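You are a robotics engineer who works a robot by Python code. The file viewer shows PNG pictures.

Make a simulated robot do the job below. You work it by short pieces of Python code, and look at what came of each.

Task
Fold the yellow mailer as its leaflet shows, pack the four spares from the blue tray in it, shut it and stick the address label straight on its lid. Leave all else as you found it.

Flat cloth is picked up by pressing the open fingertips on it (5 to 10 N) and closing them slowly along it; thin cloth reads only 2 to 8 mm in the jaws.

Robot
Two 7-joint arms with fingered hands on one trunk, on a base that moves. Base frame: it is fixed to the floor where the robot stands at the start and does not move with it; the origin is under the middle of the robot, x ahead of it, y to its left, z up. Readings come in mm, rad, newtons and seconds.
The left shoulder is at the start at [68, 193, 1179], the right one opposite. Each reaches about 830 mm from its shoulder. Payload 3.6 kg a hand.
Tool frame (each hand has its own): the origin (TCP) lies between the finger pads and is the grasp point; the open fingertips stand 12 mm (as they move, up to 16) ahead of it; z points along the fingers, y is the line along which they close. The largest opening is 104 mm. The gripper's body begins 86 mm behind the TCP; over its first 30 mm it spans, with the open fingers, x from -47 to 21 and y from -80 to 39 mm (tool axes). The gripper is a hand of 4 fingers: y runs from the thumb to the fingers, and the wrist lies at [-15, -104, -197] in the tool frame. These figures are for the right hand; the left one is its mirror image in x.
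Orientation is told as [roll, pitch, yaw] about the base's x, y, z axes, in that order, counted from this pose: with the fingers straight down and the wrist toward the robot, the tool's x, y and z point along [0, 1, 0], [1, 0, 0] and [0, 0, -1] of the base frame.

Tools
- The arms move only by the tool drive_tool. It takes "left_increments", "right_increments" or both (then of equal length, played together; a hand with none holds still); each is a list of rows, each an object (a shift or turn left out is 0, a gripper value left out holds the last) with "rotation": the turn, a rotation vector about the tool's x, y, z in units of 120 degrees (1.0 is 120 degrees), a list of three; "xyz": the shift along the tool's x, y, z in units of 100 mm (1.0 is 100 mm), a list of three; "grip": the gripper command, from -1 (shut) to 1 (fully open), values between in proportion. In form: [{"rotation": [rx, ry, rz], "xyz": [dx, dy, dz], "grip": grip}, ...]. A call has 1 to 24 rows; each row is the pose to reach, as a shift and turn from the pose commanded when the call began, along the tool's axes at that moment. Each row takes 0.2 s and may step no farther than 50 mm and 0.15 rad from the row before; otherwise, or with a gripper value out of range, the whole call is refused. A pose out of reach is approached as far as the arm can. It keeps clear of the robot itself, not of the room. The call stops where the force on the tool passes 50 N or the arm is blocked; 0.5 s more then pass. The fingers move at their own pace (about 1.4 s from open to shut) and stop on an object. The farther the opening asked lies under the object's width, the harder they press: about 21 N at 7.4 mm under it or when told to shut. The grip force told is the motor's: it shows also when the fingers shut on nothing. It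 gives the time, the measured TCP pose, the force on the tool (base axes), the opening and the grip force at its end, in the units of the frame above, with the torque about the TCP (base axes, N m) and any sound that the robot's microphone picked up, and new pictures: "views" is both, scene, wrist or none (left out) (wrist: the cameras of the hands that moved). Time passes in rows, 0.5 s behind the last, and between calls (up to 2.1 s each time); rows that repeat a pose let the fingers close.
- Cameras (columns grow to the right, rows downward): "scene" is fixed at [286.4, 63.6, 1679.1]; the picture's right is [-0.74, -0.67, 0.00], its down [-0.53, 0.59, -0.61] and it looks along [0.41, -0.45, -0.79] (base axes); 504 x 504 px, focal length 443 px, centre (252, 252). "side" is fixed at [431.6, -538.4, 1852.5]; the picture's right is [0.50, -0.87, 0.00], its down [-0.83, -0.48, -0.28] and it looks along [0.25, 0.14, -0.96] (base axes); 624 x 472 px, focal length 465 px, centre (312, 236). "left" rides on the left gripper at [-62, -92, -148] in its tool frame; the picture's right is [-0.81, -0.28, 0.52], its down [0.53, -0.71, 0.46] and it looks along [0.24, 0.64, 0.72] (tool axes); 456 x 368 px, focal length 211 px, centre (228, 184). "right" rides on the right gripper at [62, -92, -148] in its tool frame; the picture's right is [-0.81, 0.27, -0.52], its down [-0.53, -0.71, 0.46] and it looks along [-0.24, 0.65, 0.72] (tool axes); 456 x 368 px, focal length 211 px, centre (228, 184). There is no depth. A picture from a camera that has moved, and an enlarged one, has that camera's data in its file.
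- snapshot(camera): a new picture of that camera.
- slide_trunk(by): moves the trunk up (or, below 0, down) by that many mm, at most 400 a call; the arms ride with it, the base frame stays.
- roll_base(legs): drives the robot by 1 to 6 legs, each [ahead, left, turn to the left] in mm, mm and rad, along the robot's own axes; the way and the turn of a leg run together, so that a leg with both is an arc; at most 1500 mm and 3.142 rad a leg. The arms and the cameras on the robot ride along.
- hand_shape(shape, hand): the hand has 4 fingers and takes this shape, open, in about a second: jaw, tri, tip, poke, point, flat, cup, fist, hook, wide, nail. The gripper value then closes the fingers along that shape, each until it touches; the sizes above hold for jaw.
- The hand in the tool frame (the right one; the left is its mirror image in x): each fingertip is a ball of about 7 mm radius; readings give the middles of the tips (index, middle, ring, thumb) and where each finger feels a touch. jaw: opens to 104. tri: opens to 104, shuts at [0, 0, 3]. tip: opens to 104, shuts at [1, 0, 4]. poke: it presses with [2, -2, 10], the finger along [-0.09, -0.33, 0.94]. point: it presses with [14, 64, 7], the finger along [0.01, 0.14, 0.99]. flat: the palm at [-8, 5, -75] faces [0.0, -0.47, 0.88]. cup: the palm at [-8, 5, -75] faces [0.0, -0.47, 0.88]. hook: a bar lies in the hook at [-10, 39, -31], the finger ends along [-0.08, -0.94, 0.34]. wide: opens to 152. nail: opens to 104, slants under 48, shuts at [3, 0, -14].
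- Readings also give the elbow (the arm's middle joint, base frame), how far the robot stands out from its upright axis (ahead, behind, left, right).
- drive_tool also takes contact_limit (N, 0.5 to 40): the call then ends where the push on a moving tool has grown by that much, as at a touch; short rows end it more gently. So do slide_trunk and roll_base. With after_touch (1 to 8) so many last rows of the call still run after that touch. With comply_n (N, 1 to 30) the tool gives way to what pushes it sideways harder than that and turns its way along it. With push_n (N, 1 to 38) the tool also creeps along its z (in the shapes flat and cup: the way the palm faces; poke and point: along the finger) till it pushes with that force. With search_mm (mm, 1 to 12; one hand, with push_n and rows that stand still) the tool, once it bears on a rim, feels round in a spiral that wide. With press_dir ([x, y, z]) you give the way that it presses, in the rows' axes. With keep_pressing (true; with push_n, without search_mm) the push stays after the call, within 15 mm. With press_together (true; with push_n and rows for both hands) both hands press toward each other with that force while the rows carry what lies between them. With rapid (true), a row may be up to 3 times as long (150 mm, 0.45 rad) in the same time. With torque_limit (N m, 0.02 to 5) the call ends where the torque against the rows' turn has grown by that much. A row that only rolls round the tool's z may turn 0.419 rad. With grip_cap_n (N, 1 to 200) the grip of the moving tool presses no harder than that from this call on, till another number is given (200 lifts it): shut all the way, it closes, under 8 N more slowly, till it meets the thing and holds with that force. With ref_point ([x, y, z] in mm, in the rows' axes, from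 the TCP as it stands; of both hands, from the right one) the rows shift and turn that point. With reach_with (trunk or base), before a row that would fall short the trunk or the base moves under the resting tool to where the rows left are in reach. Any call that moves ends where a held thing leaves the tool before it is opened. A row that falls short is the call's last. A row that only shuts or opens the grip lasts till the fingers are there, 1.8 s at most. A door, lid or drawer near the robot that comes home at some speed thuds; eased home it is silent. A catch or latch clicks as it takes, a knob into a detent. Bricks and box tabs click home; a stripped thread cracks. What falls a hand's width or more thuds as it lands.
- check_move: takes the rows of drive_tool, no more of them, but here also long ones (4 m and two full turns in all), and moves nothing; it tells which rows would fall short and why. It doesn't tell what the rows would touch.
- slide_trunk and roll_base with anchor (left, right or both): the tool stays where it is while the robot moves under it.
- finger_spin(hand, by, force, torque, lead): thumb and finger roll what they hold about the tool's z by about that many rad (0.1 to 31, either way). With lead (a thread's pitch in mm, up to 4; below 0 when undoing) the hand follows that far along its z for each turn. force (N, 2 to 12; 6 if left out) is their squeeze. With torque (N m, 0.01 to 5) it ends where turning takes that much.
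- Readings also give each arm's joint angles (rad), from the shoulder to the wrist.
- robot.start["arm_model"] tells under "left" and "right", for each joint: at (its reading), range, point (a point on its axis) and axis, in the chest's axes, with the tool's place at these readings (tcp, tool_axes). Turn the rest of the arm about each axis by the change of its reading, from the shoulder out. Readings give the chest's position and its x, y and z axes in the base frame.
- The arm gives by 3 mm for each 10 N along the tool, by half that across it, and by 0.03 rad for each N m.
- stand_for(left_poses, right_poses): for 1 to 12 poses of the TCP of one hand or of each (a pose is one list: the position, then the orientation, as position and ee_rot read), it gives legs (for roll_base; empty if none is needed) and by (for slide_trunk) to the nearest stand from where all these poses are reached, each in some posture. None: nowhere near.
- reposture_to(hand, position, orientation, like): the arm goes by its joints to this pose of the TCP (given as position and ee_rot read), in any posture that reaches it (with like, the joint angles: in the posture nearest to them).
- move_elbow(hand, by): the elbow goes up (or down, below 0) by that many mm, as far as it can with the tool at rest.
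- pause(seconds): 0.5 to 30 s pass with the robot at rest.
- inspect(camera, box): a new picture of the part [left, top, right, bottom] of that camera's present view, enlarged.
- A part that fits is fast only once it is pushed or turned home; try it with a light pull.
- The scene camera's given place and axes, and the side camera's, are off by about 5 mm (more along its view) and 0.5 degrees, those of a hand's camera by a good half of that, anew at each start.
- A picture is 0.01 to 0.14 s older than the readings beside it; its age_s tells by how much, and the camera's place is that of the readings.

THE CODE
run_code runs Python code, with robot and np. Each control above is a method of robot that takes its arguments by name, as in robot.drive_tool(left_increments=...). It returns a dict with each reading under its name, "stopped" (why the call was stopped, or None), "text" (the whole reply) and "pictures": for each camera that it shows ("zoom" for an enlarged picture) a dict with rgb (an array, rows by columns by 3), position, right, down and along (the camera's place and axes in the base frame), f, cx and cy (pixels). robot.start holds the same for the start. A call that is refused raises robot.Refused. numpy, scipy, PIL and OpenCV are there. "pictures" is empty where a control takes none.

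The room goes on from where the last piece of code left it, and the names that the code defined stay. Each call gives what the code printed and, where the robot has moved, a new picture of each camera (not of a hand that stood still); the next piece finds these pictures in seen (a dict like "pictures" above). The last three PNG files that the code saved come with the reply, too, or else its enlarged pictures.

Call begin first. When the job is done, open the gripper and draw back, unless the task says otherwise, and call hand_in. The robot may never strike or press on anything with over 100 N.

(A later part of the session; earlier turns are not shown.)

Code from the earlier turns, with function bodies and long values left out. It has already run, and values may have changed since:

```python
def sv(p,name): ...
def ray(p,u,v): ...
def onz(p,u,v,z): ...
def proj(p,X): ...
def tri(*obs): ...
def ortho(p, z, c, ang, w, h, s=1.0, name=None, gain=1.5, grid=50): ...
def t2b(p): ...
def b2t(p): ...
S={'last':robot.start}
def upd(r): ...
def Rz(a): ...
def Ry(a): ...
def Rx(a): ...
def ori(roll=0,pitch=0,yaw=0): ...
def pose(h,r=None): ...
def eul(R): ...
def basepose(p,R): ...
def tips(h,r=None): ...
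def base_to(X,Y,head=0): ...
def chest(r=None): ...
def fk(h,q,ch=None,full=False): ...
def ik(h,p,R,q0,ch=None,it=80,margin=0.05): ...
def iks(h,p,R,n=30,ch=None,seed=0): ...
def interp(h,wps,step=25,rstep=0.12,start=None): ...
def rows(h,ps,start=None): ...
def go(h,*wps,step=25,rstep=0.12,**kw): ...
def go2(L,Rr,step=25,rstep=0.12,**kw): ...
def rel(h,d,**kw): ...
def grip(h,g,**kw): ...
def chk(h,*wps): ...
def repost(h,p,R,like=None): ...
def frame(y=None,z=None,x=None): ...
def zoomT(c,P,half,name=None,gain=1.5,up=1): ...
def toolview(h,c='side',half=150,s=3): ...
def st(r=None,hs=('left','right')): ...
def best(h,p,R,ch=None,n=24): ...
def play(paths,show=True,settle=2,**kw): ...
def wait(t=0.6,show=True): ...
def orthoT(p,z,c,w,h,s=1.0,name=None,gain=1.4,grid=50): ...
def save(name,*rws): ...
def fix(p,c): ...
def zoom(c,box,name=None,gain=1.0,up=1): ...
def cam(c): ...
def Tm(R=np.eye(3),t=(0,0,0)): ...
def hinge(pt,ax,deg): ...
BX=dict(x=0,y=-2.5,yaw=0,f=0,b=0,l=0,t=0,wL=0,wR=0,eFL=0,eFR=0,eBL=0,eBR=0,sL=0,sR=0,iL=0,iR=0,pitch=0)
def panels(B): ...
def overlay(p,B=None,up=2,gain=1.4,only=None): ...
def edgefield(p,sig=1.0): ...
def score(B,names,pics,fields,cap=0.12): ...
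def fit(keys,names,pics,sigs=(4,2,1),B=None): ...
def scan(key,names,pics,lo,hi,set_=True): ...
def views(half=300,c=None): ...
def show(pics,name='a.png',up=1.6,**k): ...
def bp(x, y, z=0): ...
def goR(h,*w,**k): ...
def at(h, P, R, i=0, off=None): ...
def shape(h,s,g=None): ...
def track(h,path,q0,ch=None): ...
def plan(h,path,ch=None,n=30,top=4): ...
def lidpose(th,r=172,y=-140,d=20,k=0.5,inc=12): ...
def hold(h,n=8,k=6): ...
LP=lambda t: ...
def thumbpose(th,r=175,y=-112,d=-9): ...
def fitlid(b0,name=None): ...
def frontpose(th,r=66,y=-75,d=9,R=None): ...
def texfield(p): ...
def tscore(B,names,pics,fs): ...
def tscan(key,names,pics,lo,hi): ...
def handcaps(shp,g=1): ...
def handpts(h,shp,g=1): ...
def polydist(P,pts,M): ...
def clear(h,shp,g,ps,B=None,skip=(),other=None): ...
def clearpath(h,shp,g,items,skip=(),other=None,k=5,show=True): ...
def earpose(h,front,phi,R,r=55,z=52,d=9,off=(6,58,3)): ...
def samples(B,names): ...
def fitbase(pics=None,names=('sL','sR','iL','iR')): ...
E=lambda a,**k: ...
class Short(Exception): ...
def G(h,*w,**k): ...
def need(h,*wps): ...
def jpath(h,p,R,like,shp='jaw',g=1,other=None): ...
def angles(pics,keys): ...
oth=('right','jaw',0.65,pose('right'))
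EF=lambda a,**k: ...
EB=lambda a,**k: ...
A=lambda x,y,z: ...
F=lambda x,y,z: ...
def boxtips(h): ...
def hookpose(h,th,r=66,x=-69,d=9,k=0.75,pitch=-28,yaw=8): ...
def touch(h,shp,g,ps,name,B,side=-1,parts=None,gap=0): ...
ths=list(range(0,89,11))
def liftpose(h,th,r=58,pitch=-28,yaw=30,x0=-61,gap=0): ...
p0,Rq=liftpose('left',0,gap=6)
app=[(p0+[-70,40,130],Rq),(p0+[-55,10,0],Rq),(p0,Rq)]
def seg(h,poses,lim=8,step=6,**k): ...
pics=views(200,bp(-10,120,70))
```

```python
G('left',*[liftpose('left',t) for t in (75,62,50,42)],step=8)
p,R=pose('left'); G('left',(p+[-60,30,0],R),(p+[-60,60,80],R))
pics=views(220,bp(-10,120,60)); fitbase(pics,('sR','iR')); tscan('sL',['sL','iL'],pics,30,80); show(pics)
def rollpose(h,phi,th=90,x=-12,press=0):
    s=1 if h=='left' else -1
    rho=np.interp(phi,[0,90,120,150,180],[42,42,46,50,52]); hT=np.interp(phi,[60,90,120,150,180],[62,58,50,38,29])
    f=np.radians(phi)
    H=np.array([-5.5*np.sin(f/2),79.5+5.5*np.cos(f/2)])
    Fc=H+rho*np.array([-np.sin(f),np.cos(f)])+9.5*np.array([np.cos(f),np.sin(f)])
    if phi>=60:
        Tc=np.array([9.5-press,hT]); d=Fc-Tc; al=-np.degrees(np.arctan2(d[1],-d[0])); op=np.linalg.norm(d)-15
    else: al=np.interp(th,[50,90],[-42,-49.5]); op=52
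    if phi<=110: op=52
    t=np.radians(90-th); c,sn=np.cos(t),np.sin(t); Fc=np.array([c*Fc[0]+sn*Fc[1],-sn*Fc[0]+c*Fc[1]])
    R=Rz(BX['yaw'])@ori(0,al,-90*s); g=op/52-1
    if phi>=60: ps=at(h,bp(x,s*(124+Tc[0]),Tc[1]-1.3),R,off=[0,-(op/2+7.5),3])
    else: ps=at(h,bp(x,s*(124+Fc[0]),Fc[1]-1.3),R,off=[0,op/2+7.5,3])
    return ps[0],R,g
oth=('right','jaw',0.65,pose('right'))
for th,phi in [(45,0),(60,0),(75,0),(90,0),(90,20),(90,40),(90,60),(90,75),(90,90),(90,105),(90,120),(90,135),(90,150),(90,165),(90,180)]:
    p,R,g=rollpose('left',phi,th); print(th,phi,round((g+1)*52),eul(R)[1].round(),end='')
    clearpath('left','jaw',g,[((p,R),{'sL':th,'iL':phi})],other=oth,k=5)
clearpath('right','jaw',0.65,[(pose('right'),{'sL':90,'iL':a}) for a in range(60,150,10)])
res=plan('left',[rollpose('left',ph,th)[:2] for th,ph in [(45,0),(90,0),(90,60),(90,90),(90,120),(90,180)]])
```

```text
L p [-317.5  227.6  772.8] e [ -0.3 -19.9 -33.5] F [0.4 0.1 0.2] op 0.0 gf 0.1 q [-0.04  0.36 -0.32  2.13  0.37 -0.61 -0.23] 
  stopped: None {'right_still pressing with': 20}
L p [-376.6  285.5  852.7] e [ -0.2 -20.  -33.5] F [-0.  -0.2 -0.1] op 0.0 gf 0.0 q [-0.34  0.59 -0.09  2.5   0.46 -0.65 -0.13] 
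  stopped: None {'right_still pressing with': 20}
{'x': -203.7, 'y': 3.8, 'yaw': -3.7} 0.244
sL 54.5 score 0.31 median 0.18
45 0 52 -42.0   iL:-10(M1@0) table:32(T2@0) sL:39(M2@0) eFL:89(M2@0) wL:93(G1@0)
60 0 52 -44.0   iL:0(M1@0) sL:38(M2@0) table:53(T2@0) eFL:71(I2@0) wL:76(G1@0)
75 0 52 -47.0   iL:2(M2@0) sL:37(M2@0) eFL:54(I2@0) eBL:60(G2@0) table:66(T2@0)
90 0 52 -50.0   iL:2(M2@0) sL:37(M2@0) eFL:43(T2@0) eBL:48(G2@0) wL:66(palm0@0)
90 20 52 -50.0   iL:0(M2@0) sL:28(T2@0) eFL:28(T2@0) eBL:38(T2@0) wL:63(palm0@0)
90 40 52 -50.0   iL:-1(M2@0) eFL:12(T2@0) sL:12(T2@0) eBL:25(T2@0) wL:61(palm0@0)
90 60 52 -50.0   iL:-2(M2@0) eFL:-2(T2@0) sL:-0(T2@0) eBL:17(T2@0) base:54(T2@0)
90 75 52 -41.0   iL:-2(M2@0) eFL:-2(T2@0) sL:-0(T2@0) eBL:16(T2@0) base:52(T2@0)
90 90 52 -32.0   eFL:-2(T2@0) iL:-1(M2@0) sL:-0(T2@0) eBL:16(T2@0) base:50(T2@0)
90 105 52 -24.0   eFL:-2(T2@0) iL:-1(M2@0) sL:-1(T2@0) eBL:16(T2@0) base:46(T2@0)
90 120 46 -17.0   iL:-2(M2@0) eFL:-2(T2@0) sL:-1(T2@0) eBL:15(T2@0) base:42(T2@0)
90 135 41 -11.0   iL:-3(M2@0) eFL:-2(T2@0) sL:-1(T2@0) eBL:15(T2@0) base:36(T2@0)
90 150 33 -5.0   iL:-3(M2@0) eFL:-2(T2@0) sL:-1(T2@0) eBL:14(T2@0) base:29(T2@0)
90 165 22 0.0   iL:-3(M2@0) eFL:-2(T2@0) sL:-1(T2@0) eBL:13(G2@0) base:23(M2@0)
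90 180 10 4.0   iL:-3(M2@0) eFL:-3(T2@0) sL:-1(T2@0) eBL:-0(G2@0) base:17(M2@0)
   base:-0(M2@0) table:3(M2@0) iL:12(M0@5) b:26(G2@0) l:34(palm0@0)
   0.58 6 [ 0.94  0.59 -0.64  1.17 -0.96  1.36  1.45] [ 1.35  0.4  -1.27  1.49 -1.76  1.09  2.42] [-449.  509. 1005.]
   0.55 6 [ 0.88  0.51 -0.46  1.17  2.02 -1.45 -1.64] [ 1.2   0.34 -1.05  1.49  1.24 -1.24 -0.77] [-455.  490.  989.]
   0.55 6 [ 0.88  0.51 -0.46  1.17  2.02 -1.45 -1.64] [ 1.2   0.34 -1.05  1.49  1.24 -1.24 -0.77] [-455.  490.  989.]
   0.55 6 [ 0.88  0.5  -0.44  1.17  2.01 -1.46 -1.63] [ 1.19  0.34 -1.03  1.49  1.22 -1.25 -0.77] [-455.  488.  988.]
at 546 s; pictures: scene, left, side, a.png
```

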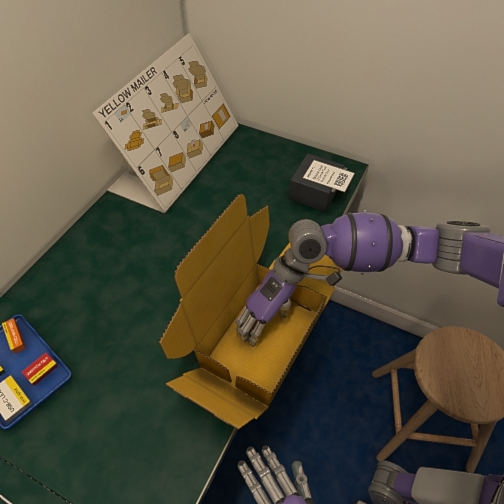

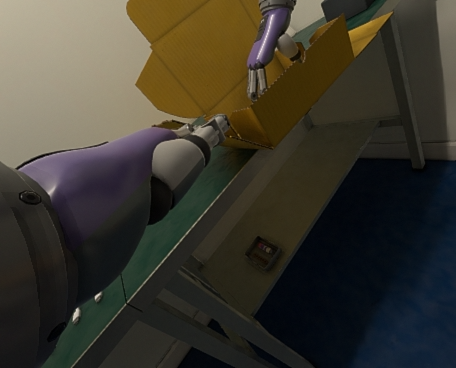

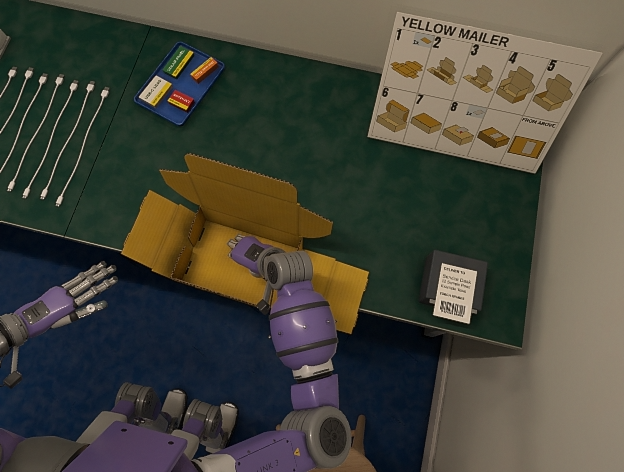

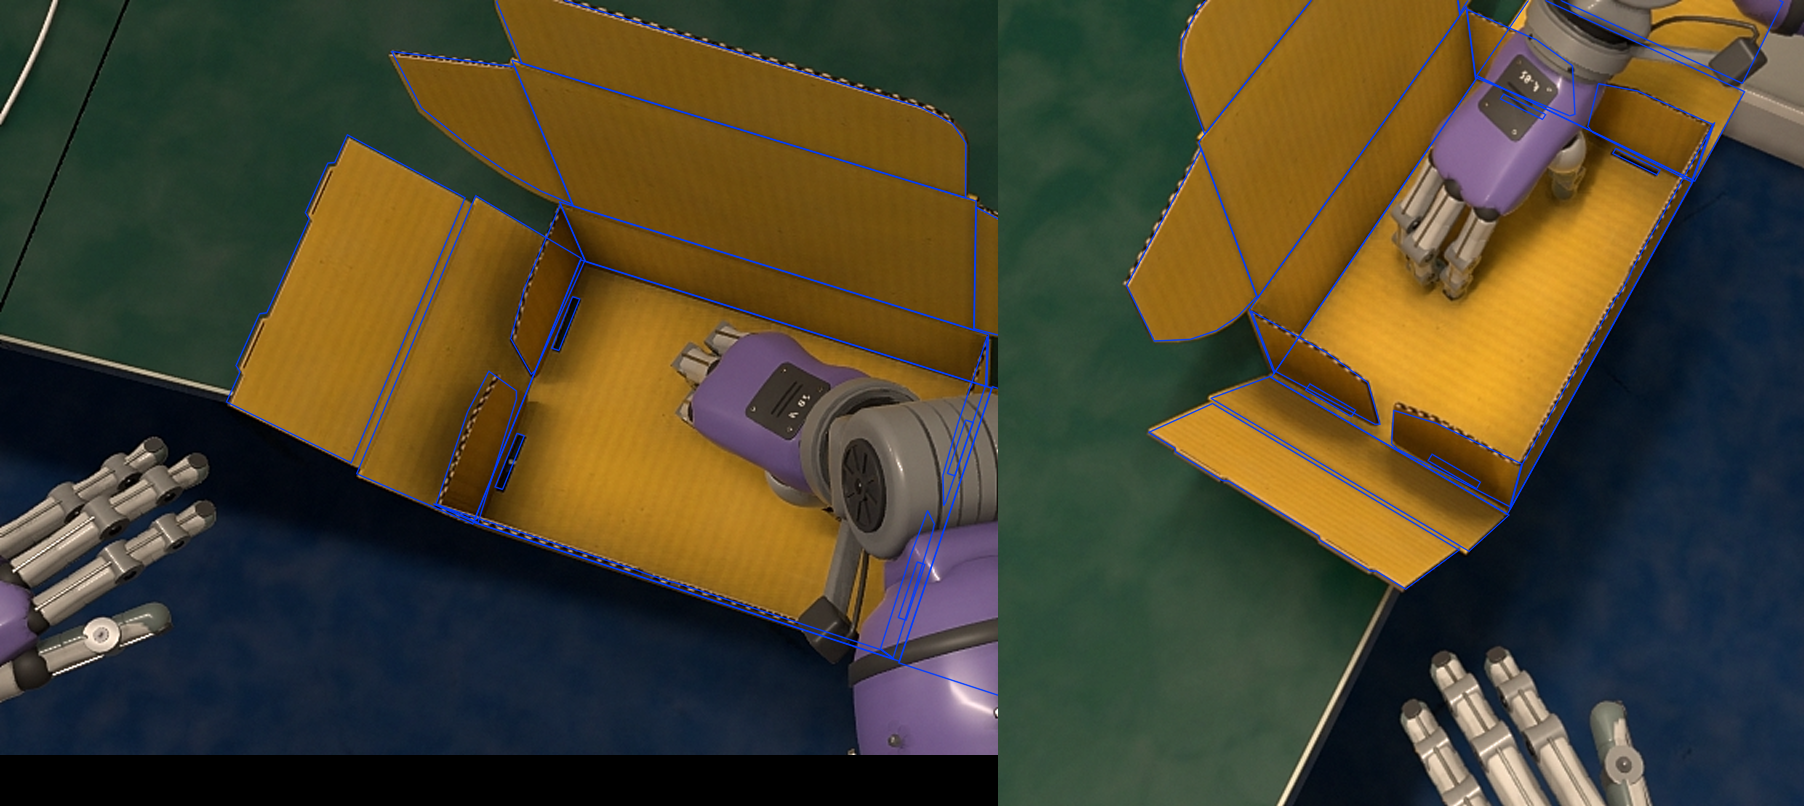

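```python
BX['eFL']=90
shape('left','jaw',0); print(S['last']['left_opening'],S['last']['left_fingertips'])
p0,Rq,g=rollpose('left',0,55)
app=[(p0+[-60,50,50],Rq),(p0+[0,30,0],Rq)]
clearpath('left','jaw',0,[((p,R),{}) for p,R,g in interp('left',app,step=10)],other=oth)
RP=lambda phi,th=90,**k:rollpose('left',phi,th,**k)[:2]
need('left',*app,RP(0,55),RP(0,90),RP(60),RP(90),RP(120),RP(180))
G('left',*app,step=25)
seg('left',[RP(0,t) for t in (55,65,75,85)])
pics=views(200,bp(-10,120,70)); show(pics,only=['base'])
seg('left',[RP(0),RP(15),RP(30)],lim=10)
seg('left',[RP(45),RP(59)],lim=10)
BX['sL']=90;BX['iL']=60
pics=views(170,bp(-10,100,70)); show(pics,'b.png')
```

```text
51.5 [[-6.3, 32.5, 3.9], [11.1, 32.7, 3.8], [26.8, 34.2, -0.3], [0.0, -33.5, 2.4]]
   iL:18(M2@16) table:47(T2@22) sL:64(M2@22) wL:99(G1@22) eFL:109(I2@22)
L p [-203.5  264.4  878.8] e [ -0.2 -42.7 -93.8] F [ 0.4 -0.  -0.1] op 51.7 gf 0.0 q [ 0.92  0.61 -0.58  1.2   2.17 -1.4  -1.66] 
  stopped: None {'right_still pressing with': 20}
L p [-202.6  173.3  904.3] e [  0.5 -48.8 -93.8] F [0.1 0.7 0. ] op 51.7 gf 0.1 q [ 0.92  0.48 -0.62  1.3   2.16 -1.25 -1.59] {'touch': [None, [11.0, 51.1, -2.1], None, None]}
  stopped: None {'right_still pressing with': 20}
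L p [-207.4  139.6  904.4] e [ -0.3 -49.4 -93.6] F [0.8 2.5 0.3] op 51.8 gf 0.1 q [ 0.91  0.42 -0.64  1.32  2.12 -1.2  -1.56] {'touch': [[-9.7, 35.3, 11.9], None, None, None]}
  stopped: None {'right_still pressing with': 20}
L p [-207.6  118.7  892.2] e [  0.1 -49.5 -93.8] F [0.  2.5 1.6] op 52.2 gf 0.1 q [ 0.91  0.37 -0.65  1.28  2.1  -1.18 -1.59] {'touch': [None, [10.9, 32.7, 12.5], None, None]}
  stopped: None {'right_still pressing with': 20}
at 561 s; pictures: scene, left, side, a.png, b.png
```

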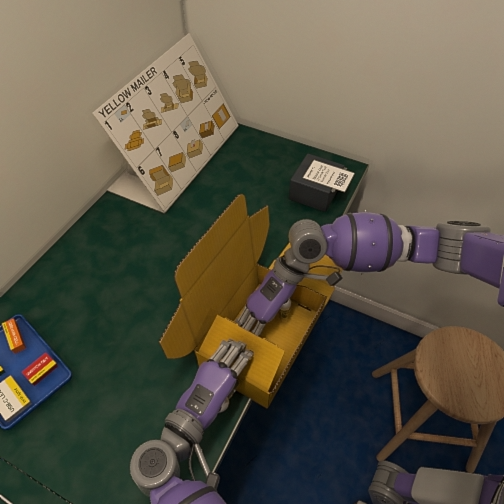

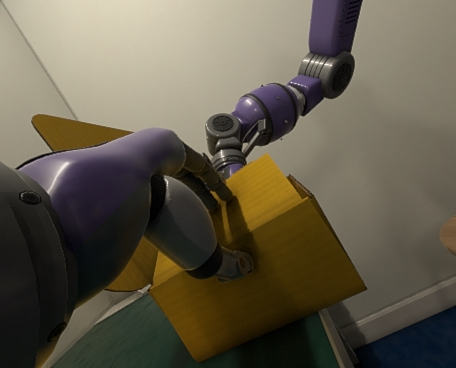

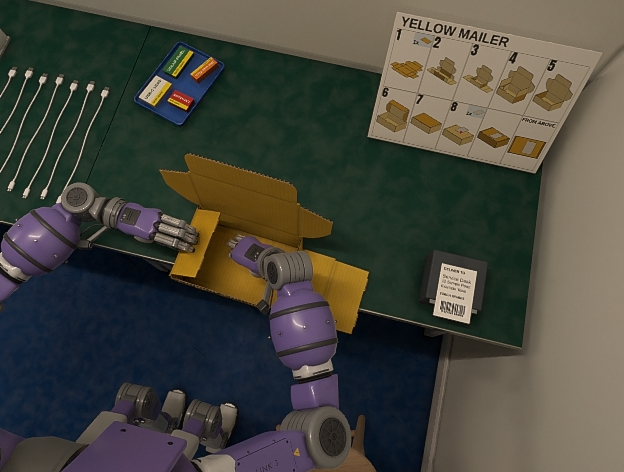

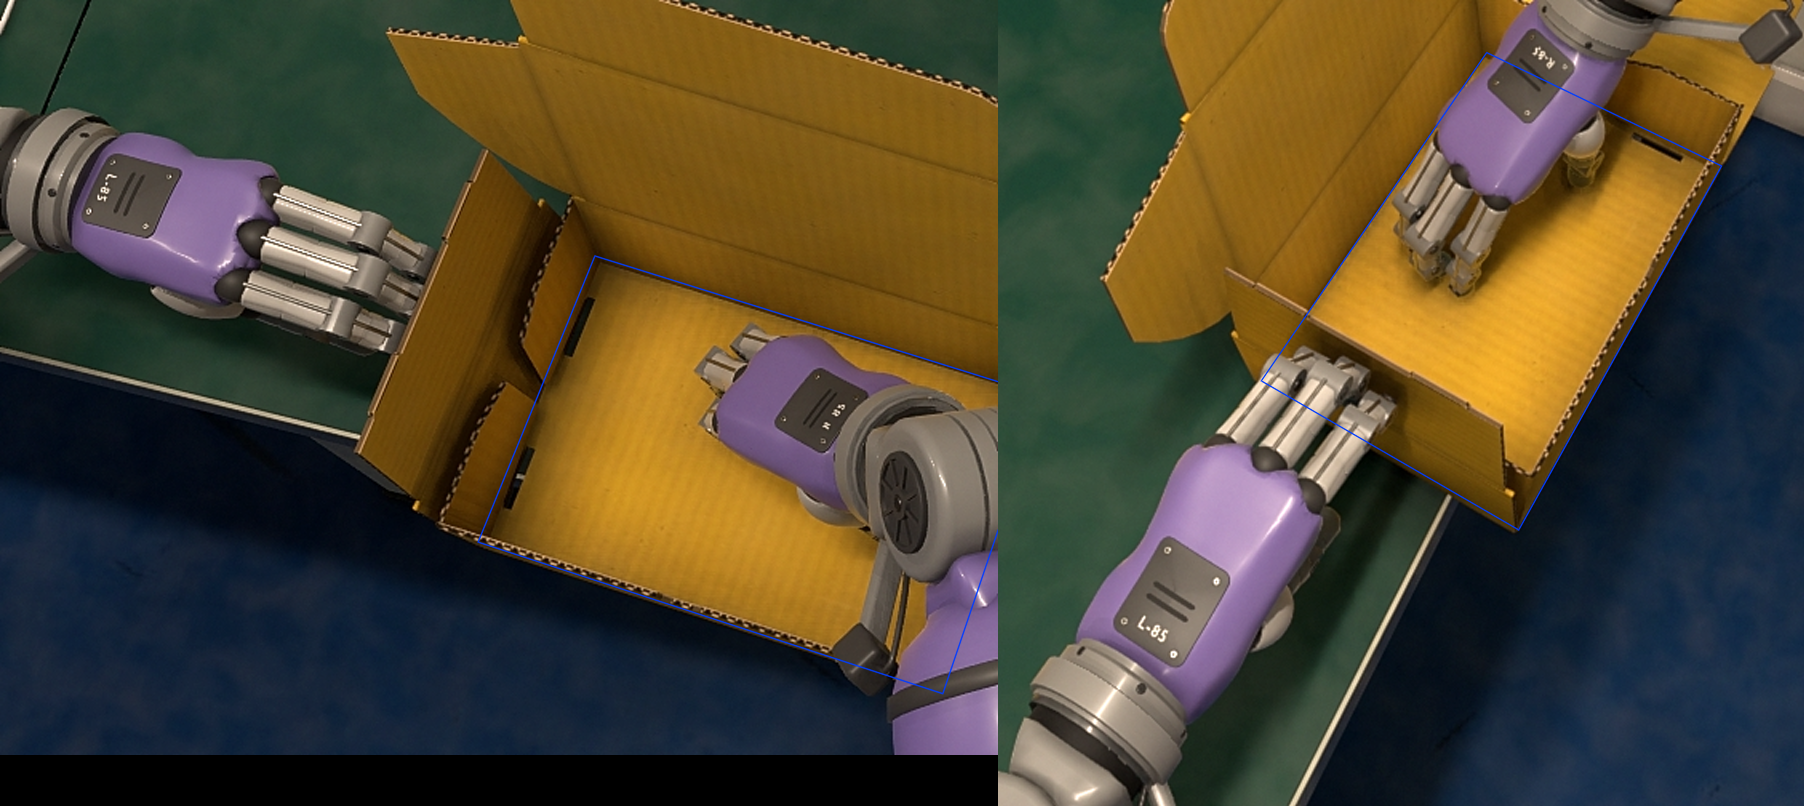

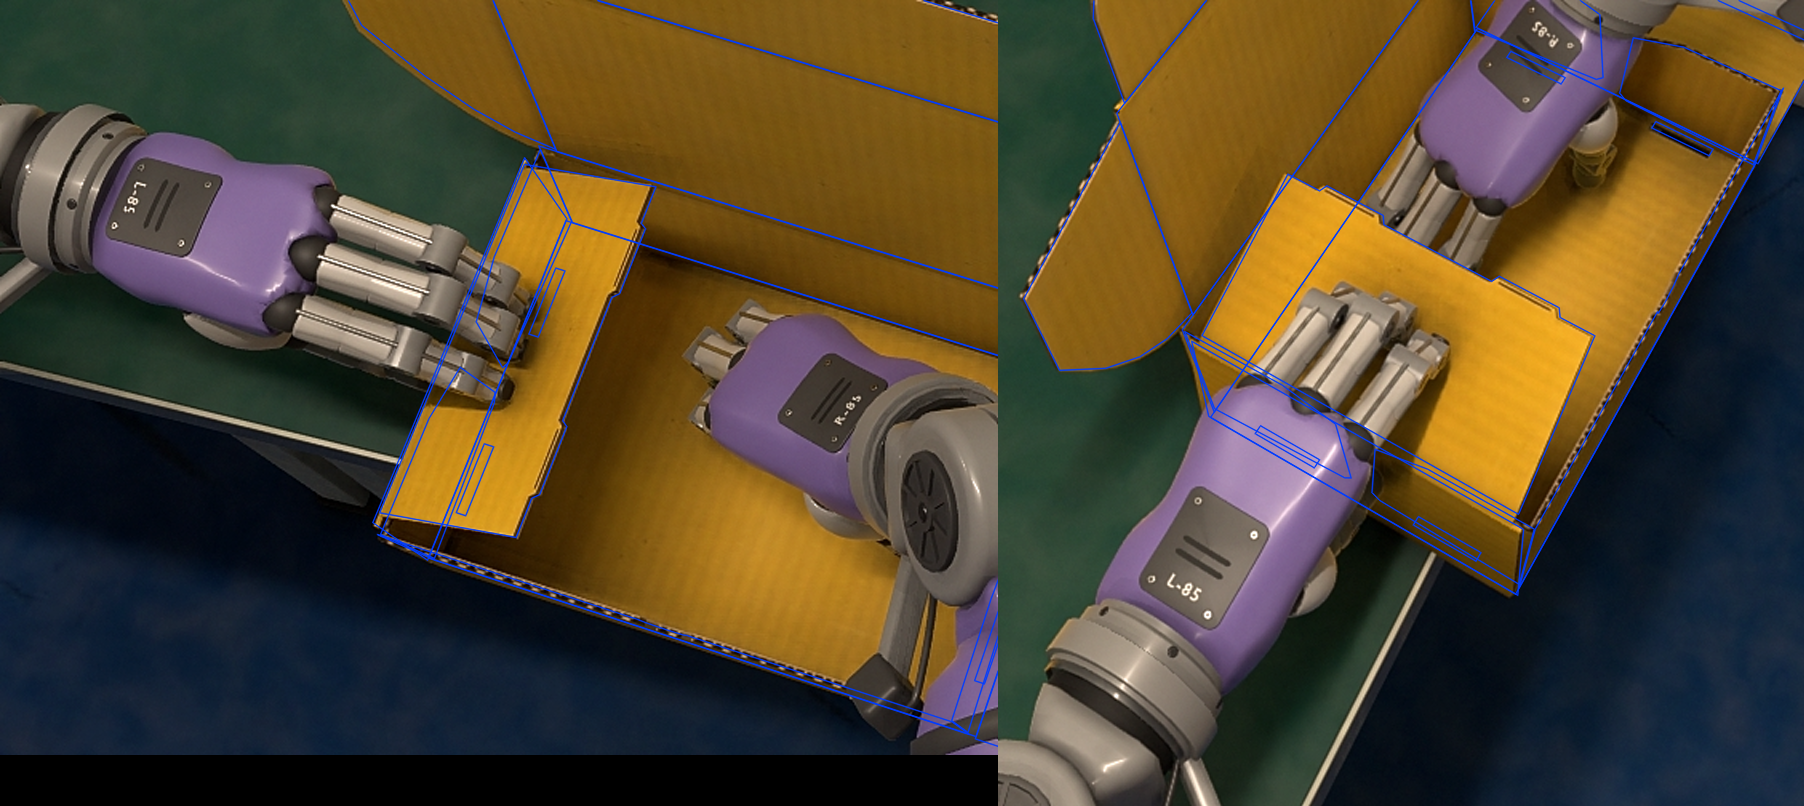

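```python
seg('left',[RP(a) for a in (68,76,84,92)],lim=10,rstep=0.06)
BX['iL']=92; pics=views(170,bp(-10,100,70)); show(pics,'a.png')
seg('left',[RP(a) for a in (100,109)],lim=10,rstep=0.06)
seg('left',[rollpose('left',122)],lim=10,rstep=0.05)
BX['iL']=122; pics=views(170,bp(-10,100,70)); show(pics,'b.png'); st()
```

```text
L p [-209.5  110.   877.1] e [  0.2 -31.3 -93.9] F [-0.2  0.7  1.9] op 52.2 gf 0.1 q [ 1.03  0.44 -0.85  1.44  1.83 -1.03 -1.28] {'touch': [None, [10.0, 31.7, 12.2], None, None]}
  stopped: None {'right_still pressing with': 20}
L p [-207.9  108.   872.6] e [  0.  -22.3 -93.5] F [ 0.5 -0.1  1.6] op 52.7 gf 0.1 q [ 1.11  0.44 -0.94  1.49  1.68 -1.02 -1.1 ] {'touch': [None, [11.8, 31.6, 11.0], None, None]}
  stopped: None {'right_still pressing with': 20}
L p [-209.2  108.6  860.6] e [ -0.2 -15.5 -93.7] F [0.5 1.8 4.2] op 40.3 gf 1.0 q [ 1.16  0.42 -1.    1.49  1.57 -1.05 -0.99] {'touch': [[-5.9, 24.1, 9.0], [13.2, 25.8, 10.7], [27.7, 20.9, 4.4], [-0.2, -23.2, 5.6]]}
  stopped: None {'right_still pressing with': 20}
L p [-209.2  108.6  860.6] e [ -0.2 -15.5 -93.7] F [0.5 1.8 4.2] op 40.3 gf 1.0 q [ 1.16  0.42 -1.    1.49  1.57 -1.05 -0.99] {'touch': [[-5.9, 24.1, 9.0], [13.2, 25.8, 10.7], [27.7, 20.9, 4.4], [-0.2, -23.2, 5.6]]}
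R p [-201.   -21.6  813.9] e [-0.5 -0.5 68.2] F [-0.4 -0.9 19.1] op 87.2 gf 4.2 q [ 0.79  0.77 -0.58  1.67  1.3  -1.12 -0.81] {'touch': [[9.8, 53.1, 9.9], [-7.5, 51.8, 10.8], None, [2.6, -55.8, 9.6]]}
  stopped: None {'right_still pressing with': 20}
at 567 s; pictures: scene, left, side, a.png, b.png
```

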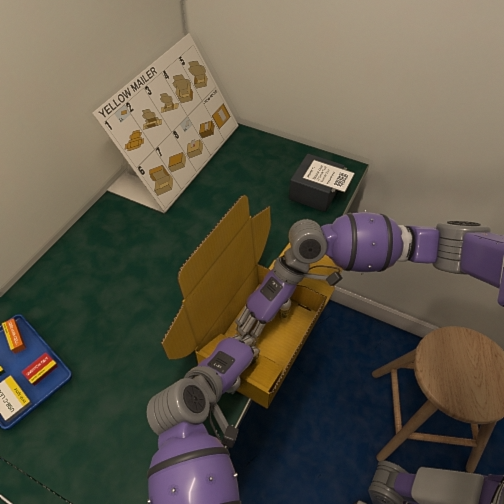

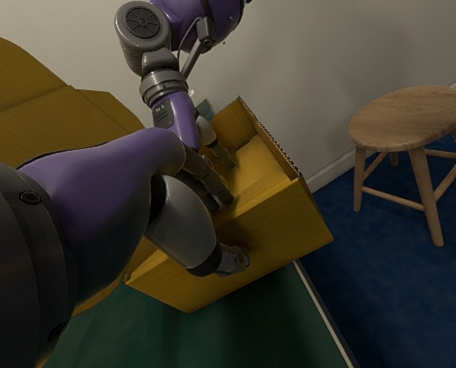

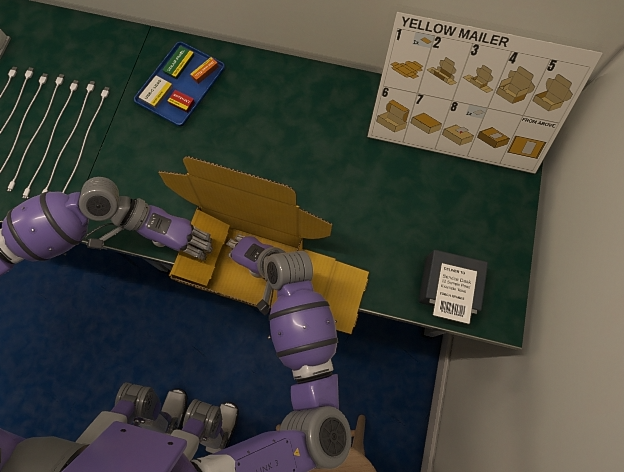

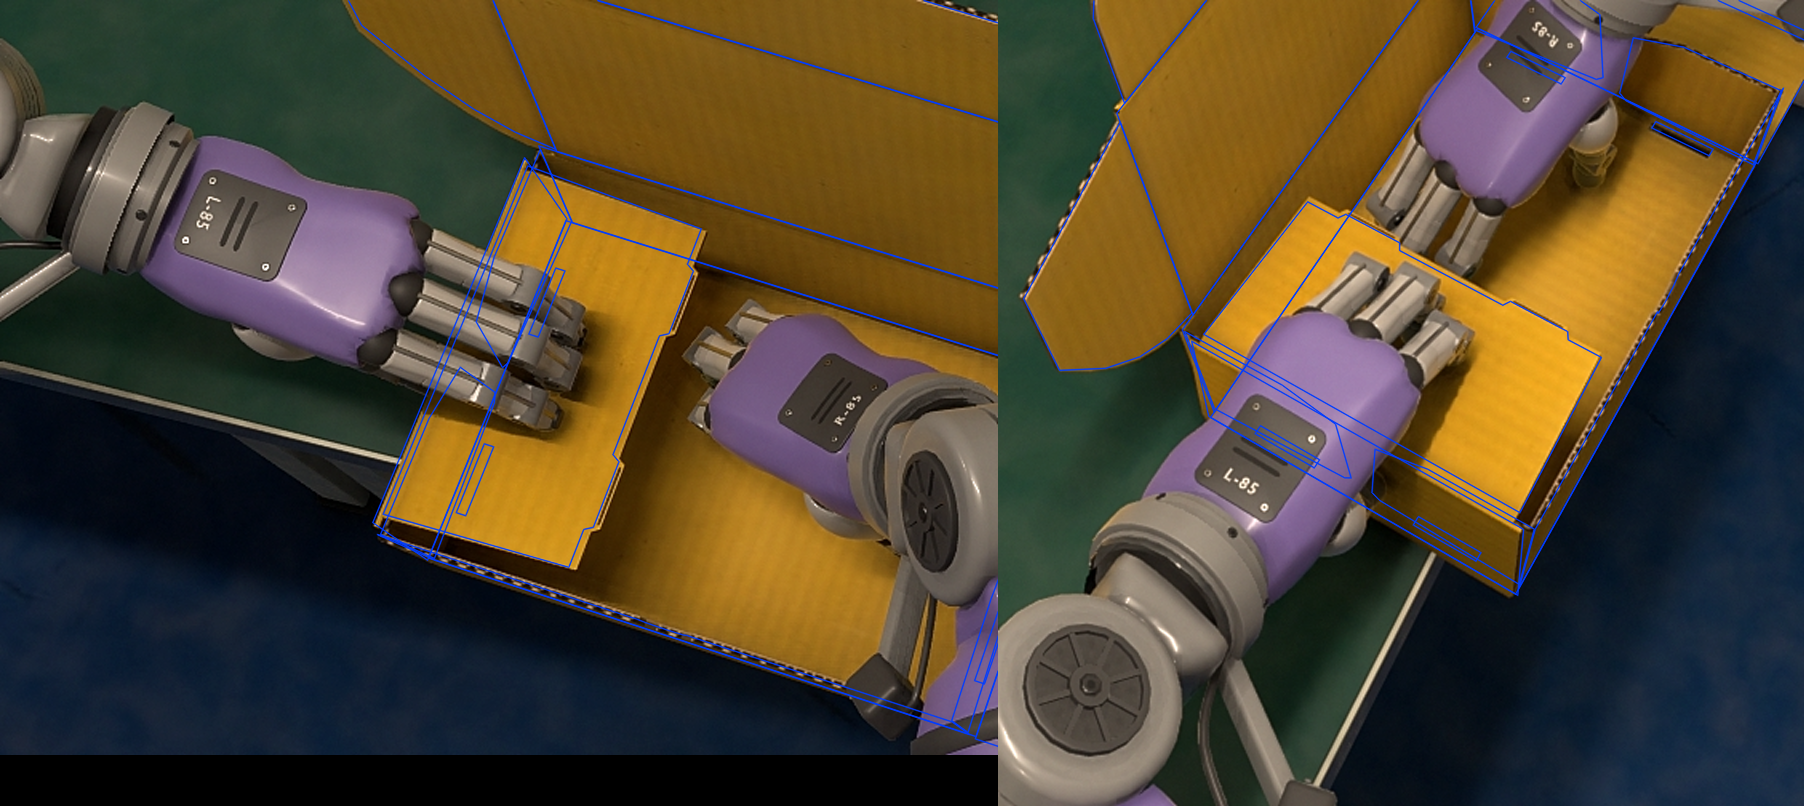

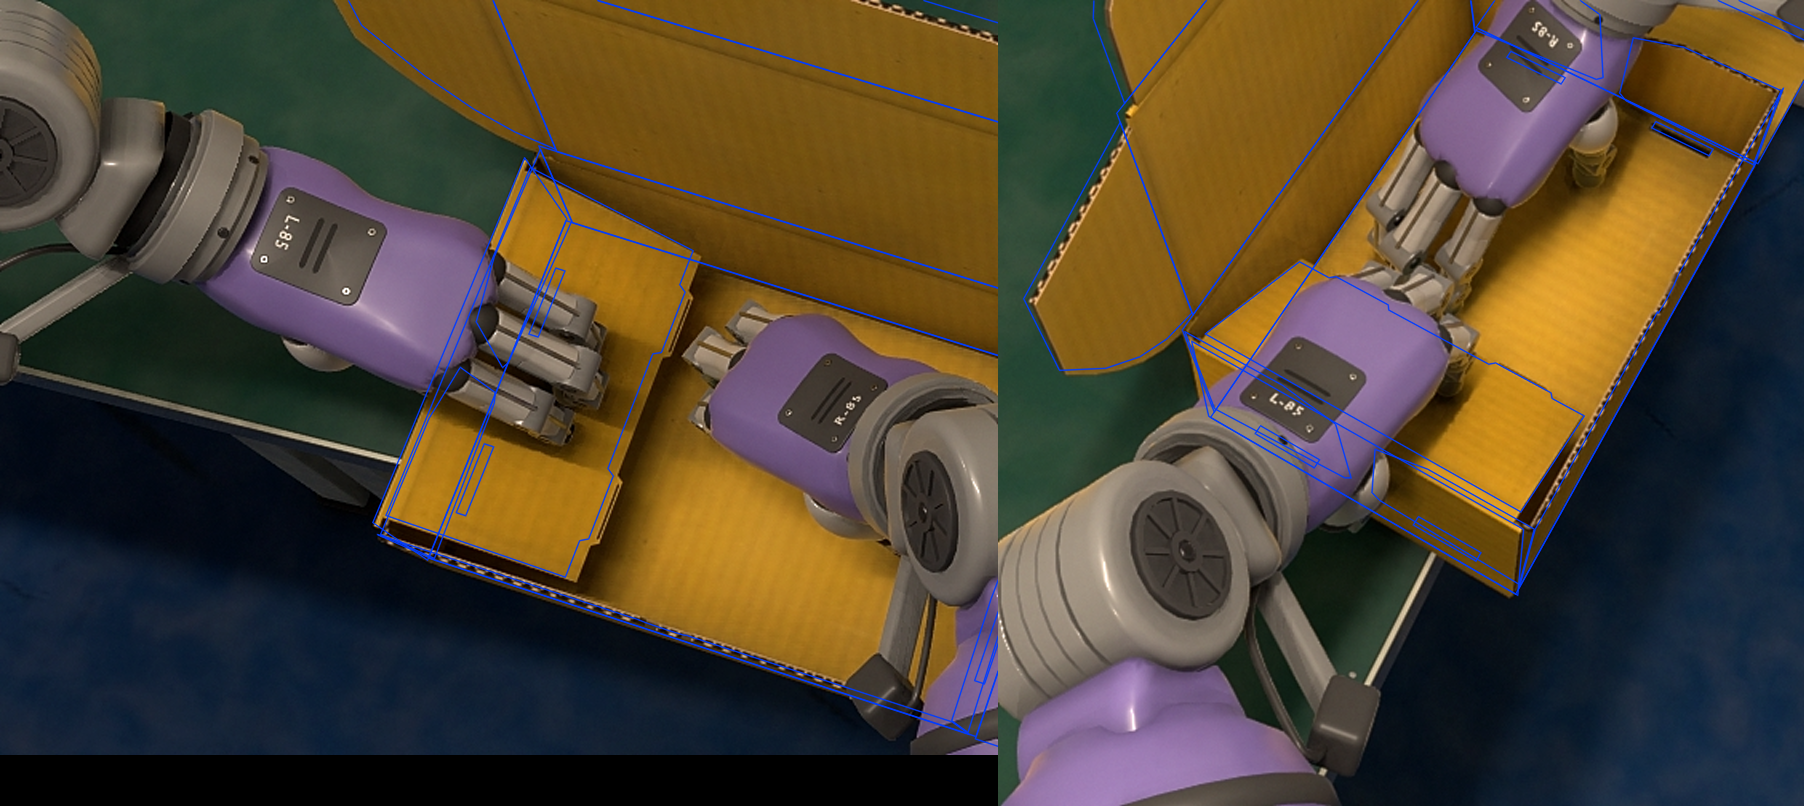

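```python
for a in (136,150,164):
    seg('left',[rollpose('left',a)],lim=15,rstep=0.04,step=4)
BX['iL']=164; BX['b']=87; pics=views(150,bp(-10,100,50)); show(pics,'b.png',only=['base','sL','iL'])
save('a.png',[overlay(zoomT('right',bp(0,115,30),110),only=[],up=2,gain=2)])
```

```text
L p [-208.7  110.5  851.8] e [  0.  -10.6 -94. ] F [ 0.1 -0.8  3.1] op 41.9 gf 0.0 q [ 1.19  0.41 -1.05  1.5   1.49 -1.07 -0.92] {'touch': [[-5.6, 23.8, 7.6], [10.7, 23.4, 8.0], [27.6, 21.2, 4.8], None]}
  stopped: None {'right_still pressing with': 20}
L p [-207.7  115.   844.7] e [  0.   -4.9 -93.6] F [ 0.3 -0.2  2.1] op 30.1 gf 1.4 q [ 1.22  0.4  -1.1   1.5   1.41 -1.1  -0.84] {'touch': [[-6.1, 17.3, 6.2], None, [27.9, 14.9, 3.3], [-0.2, -14.2, 2.9]]}
  stopped: None {'right_still pressing with': 20}
L p [-208.7  118.4  838.3] e [  0.1  -0.3 -93.4] F [0.8 0.2 7.4] op 24.3 gf 4.2 q [ 1.25  0.38 -1.13  1.5   1.35 -1.13 -0.77] {'touch': [[-5.7, 13.6, 5.9], [11.0, 14.2, 4.7], [28.0, 12.9, 2.0], [0.1, -11.2, 3.2]]}
  stopped: None {'right_still pressing with': 20}
at 572 s; pictures: scene, left, side, b.png, a.png
```

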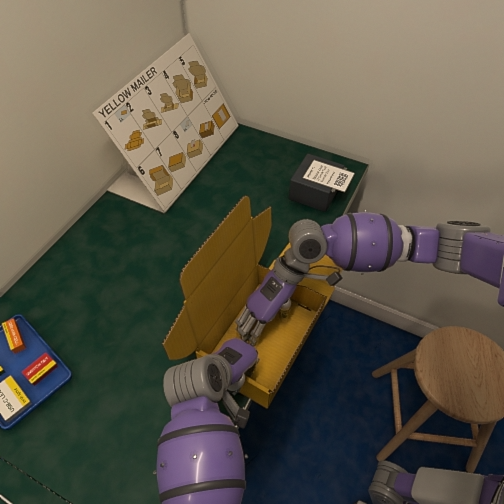

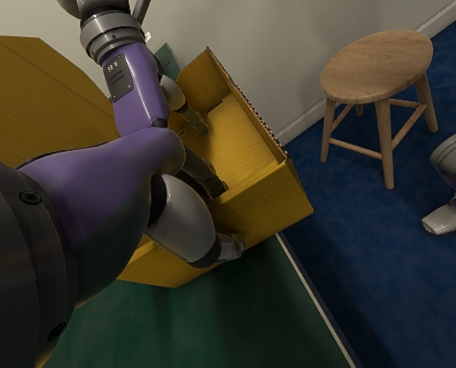

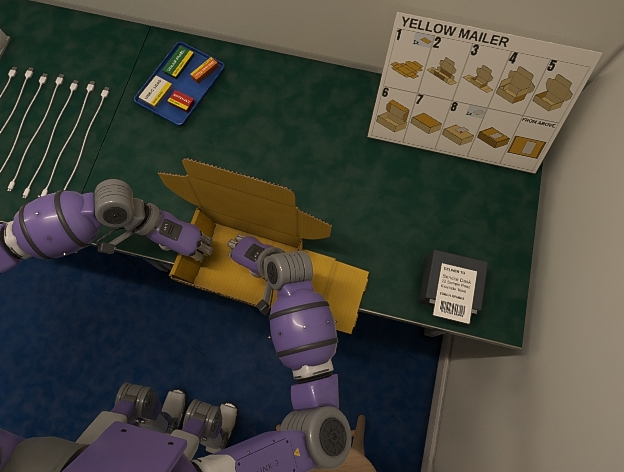

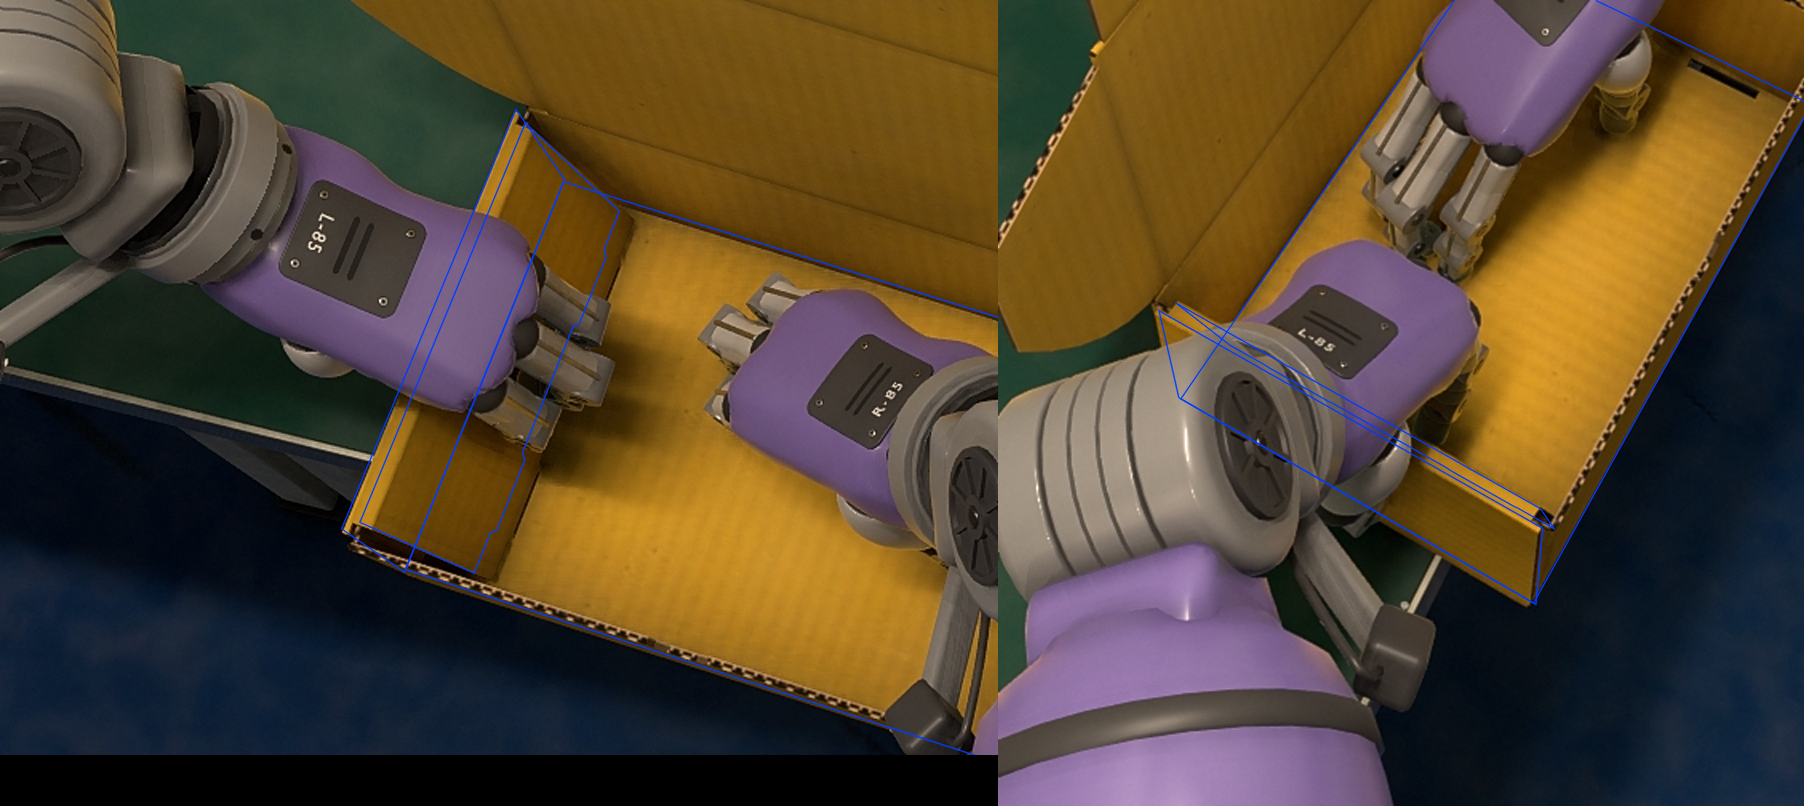

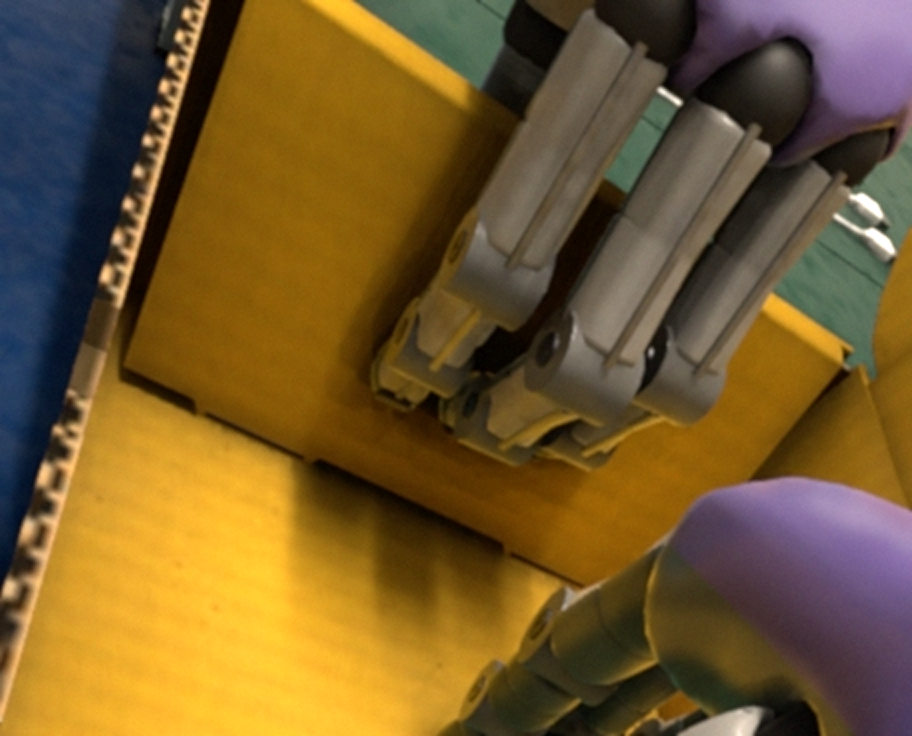

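```python
p,R=pose('left'); b=(p-bp(0,0))@Rz(BX['yaw']); print(b)
for op,y in [(16,117),(9,119.5),(2,121)]:
    r=goR('left',(bp(b[0],y,b[2]+1),R,op/52-1),step=2,settle=4)
    print({k:v for k,v in r.items() if 'sound' in k or 'heard' in k})
print(r['text'])
save('a.png',[overlay(zoomT('right',bp(0,115,30),110),only=[],up=2,gain=2)])
pics=views(150,bp(-10,100,50)); BX['iL']=180; show(pics,'b.png',only=['base','sL','iL'])
```

```text
[-12.43 114.04  35.8 ]
L p [-209.   120.8  839.7] e [  0.1  -0.4 -93.6] F [ 2.1 -4.6  2.4] op 20.9 gf 15.0 q [ 1.25  0.39 -1.13  1.5   1.35 -1.13 -0.78] {'touch': [[-6.4, 13.9, 4.2], [12.0, 13.7, 5.3], [27.6, 13.0, 0.9], [0.2, -9.8, 2.0]]}
  stopped: None {'right_still pressing with': 20}
{}
L p [-208.6  122.   839.7] e [  0.2  -0.5 -93.7] F [ 2.2 -8.3  1.4] op 18.4 gf 20.7 q [ 1.25  0.4  -1.13  1.51  1.36 -1.13 -0.79] {'touch': [[-5.0, 15.5, 5.5], [10.1, 15.0, 5.1], [27.0, 13.3, 1.1], [0.3, -7.7, 3.4]]}
  stopped: None {'right_still pressing with': 20}
{}
L p [-210.4  123.2  839.5] e [ -0.2  -0.5 -93.7] F [  1.1 -12.9   2.3] op 18.8 gf 21.1 q [ 1.26  0.4  -1.15  1.51  1.38 -1.12 -0.78] {'touch': [[-4.9, 15.3, 4.8], [12.3, 14.3, 4.3], [28.0, 13.9, 0.8], [-0.3, -7.6, 2.1]]}
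  stopped: None {'right_still pressing with': 20}
{}
t: 576.7
left_position: [520.1, -166.3, 839.5]
left_ee_rot: [-0.003, -0.008, -1.361]
left_contact_force: [4.5, -11.3, 1.7]
left_mean force: [4.53, -12.11, 2.28]
left_wrist_torque: [-0.19, -0.04, -0.17]
left_opening: 18.8
left_gripper_force: 21.1
left_shape: jaw
left_fingertips: [[-4.5, 19.5, 4.2], [11.6, 19.3, 3.4], [28.2, 18.2, 0.0], [0.5, -13.3, 2.1]]
left_touch: [[-4.9, 15.3, 4.8], [12.3, 14.3, 4.3], [28.0, 13.9, 0.8], [-0.3, -7.6, 2.1]]
left_joint angles: [1.265, 0.403, -1.15, 1.506, 1.375, -1.121, -0.782]
left_elbow: [276.4, 103.1, 1039.4]
right_position: [568.3, -303.4, 813.8]
right_ee_rot: [-0.009, -0.009, 1.469]
right_contact_force: [-1.5, -0.1, 19.0]
right_mean force: [-1.29, 0.43, 19.82]
right_still pressing with: 20
right_wrist_torque: [0.02, -0.06, 0.01]
right_opening: 84.3
right_gripper_force: 2.5
right_shape: jaw
right_fingertips: [[6.5, 47.4, 3.7], [-10.6, 49.6, 3.1], [-26.9, 50.1, -0.4], [0.2, -49.4, 3.1]]
right_touch: [[10.1, 50.9, 11.5], [-7.5, 51.5, 11.0], -, [3.2, -56.1, 9.7]]
right_joint angles: [0.796, 0.77, -0.576, 1.676, 1.299, -1.126, -0.808]
right_elbow: [346.6, -593.8, 1019.7]
left joints allow a turn about the tool's z of: [2.269, -2.618]
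trunk travel left (down, up): [-454.0, 83.0]
robot x, y, heading: [73.1, -256.0, 0.275]
stands out: [529.0, 260.0, 365.0, 477.0]
chest position: [110.5, -246.2, 1231.8]
chest axes: [[0.8868, 0.2527, -0.3871], [-0.2737, 0.9618, 0.0007], [0.3725, 0.1053, 0.9221]]
stops so far: 2
at 577 s; pictures: scene, left, side, a.png, b.png
```

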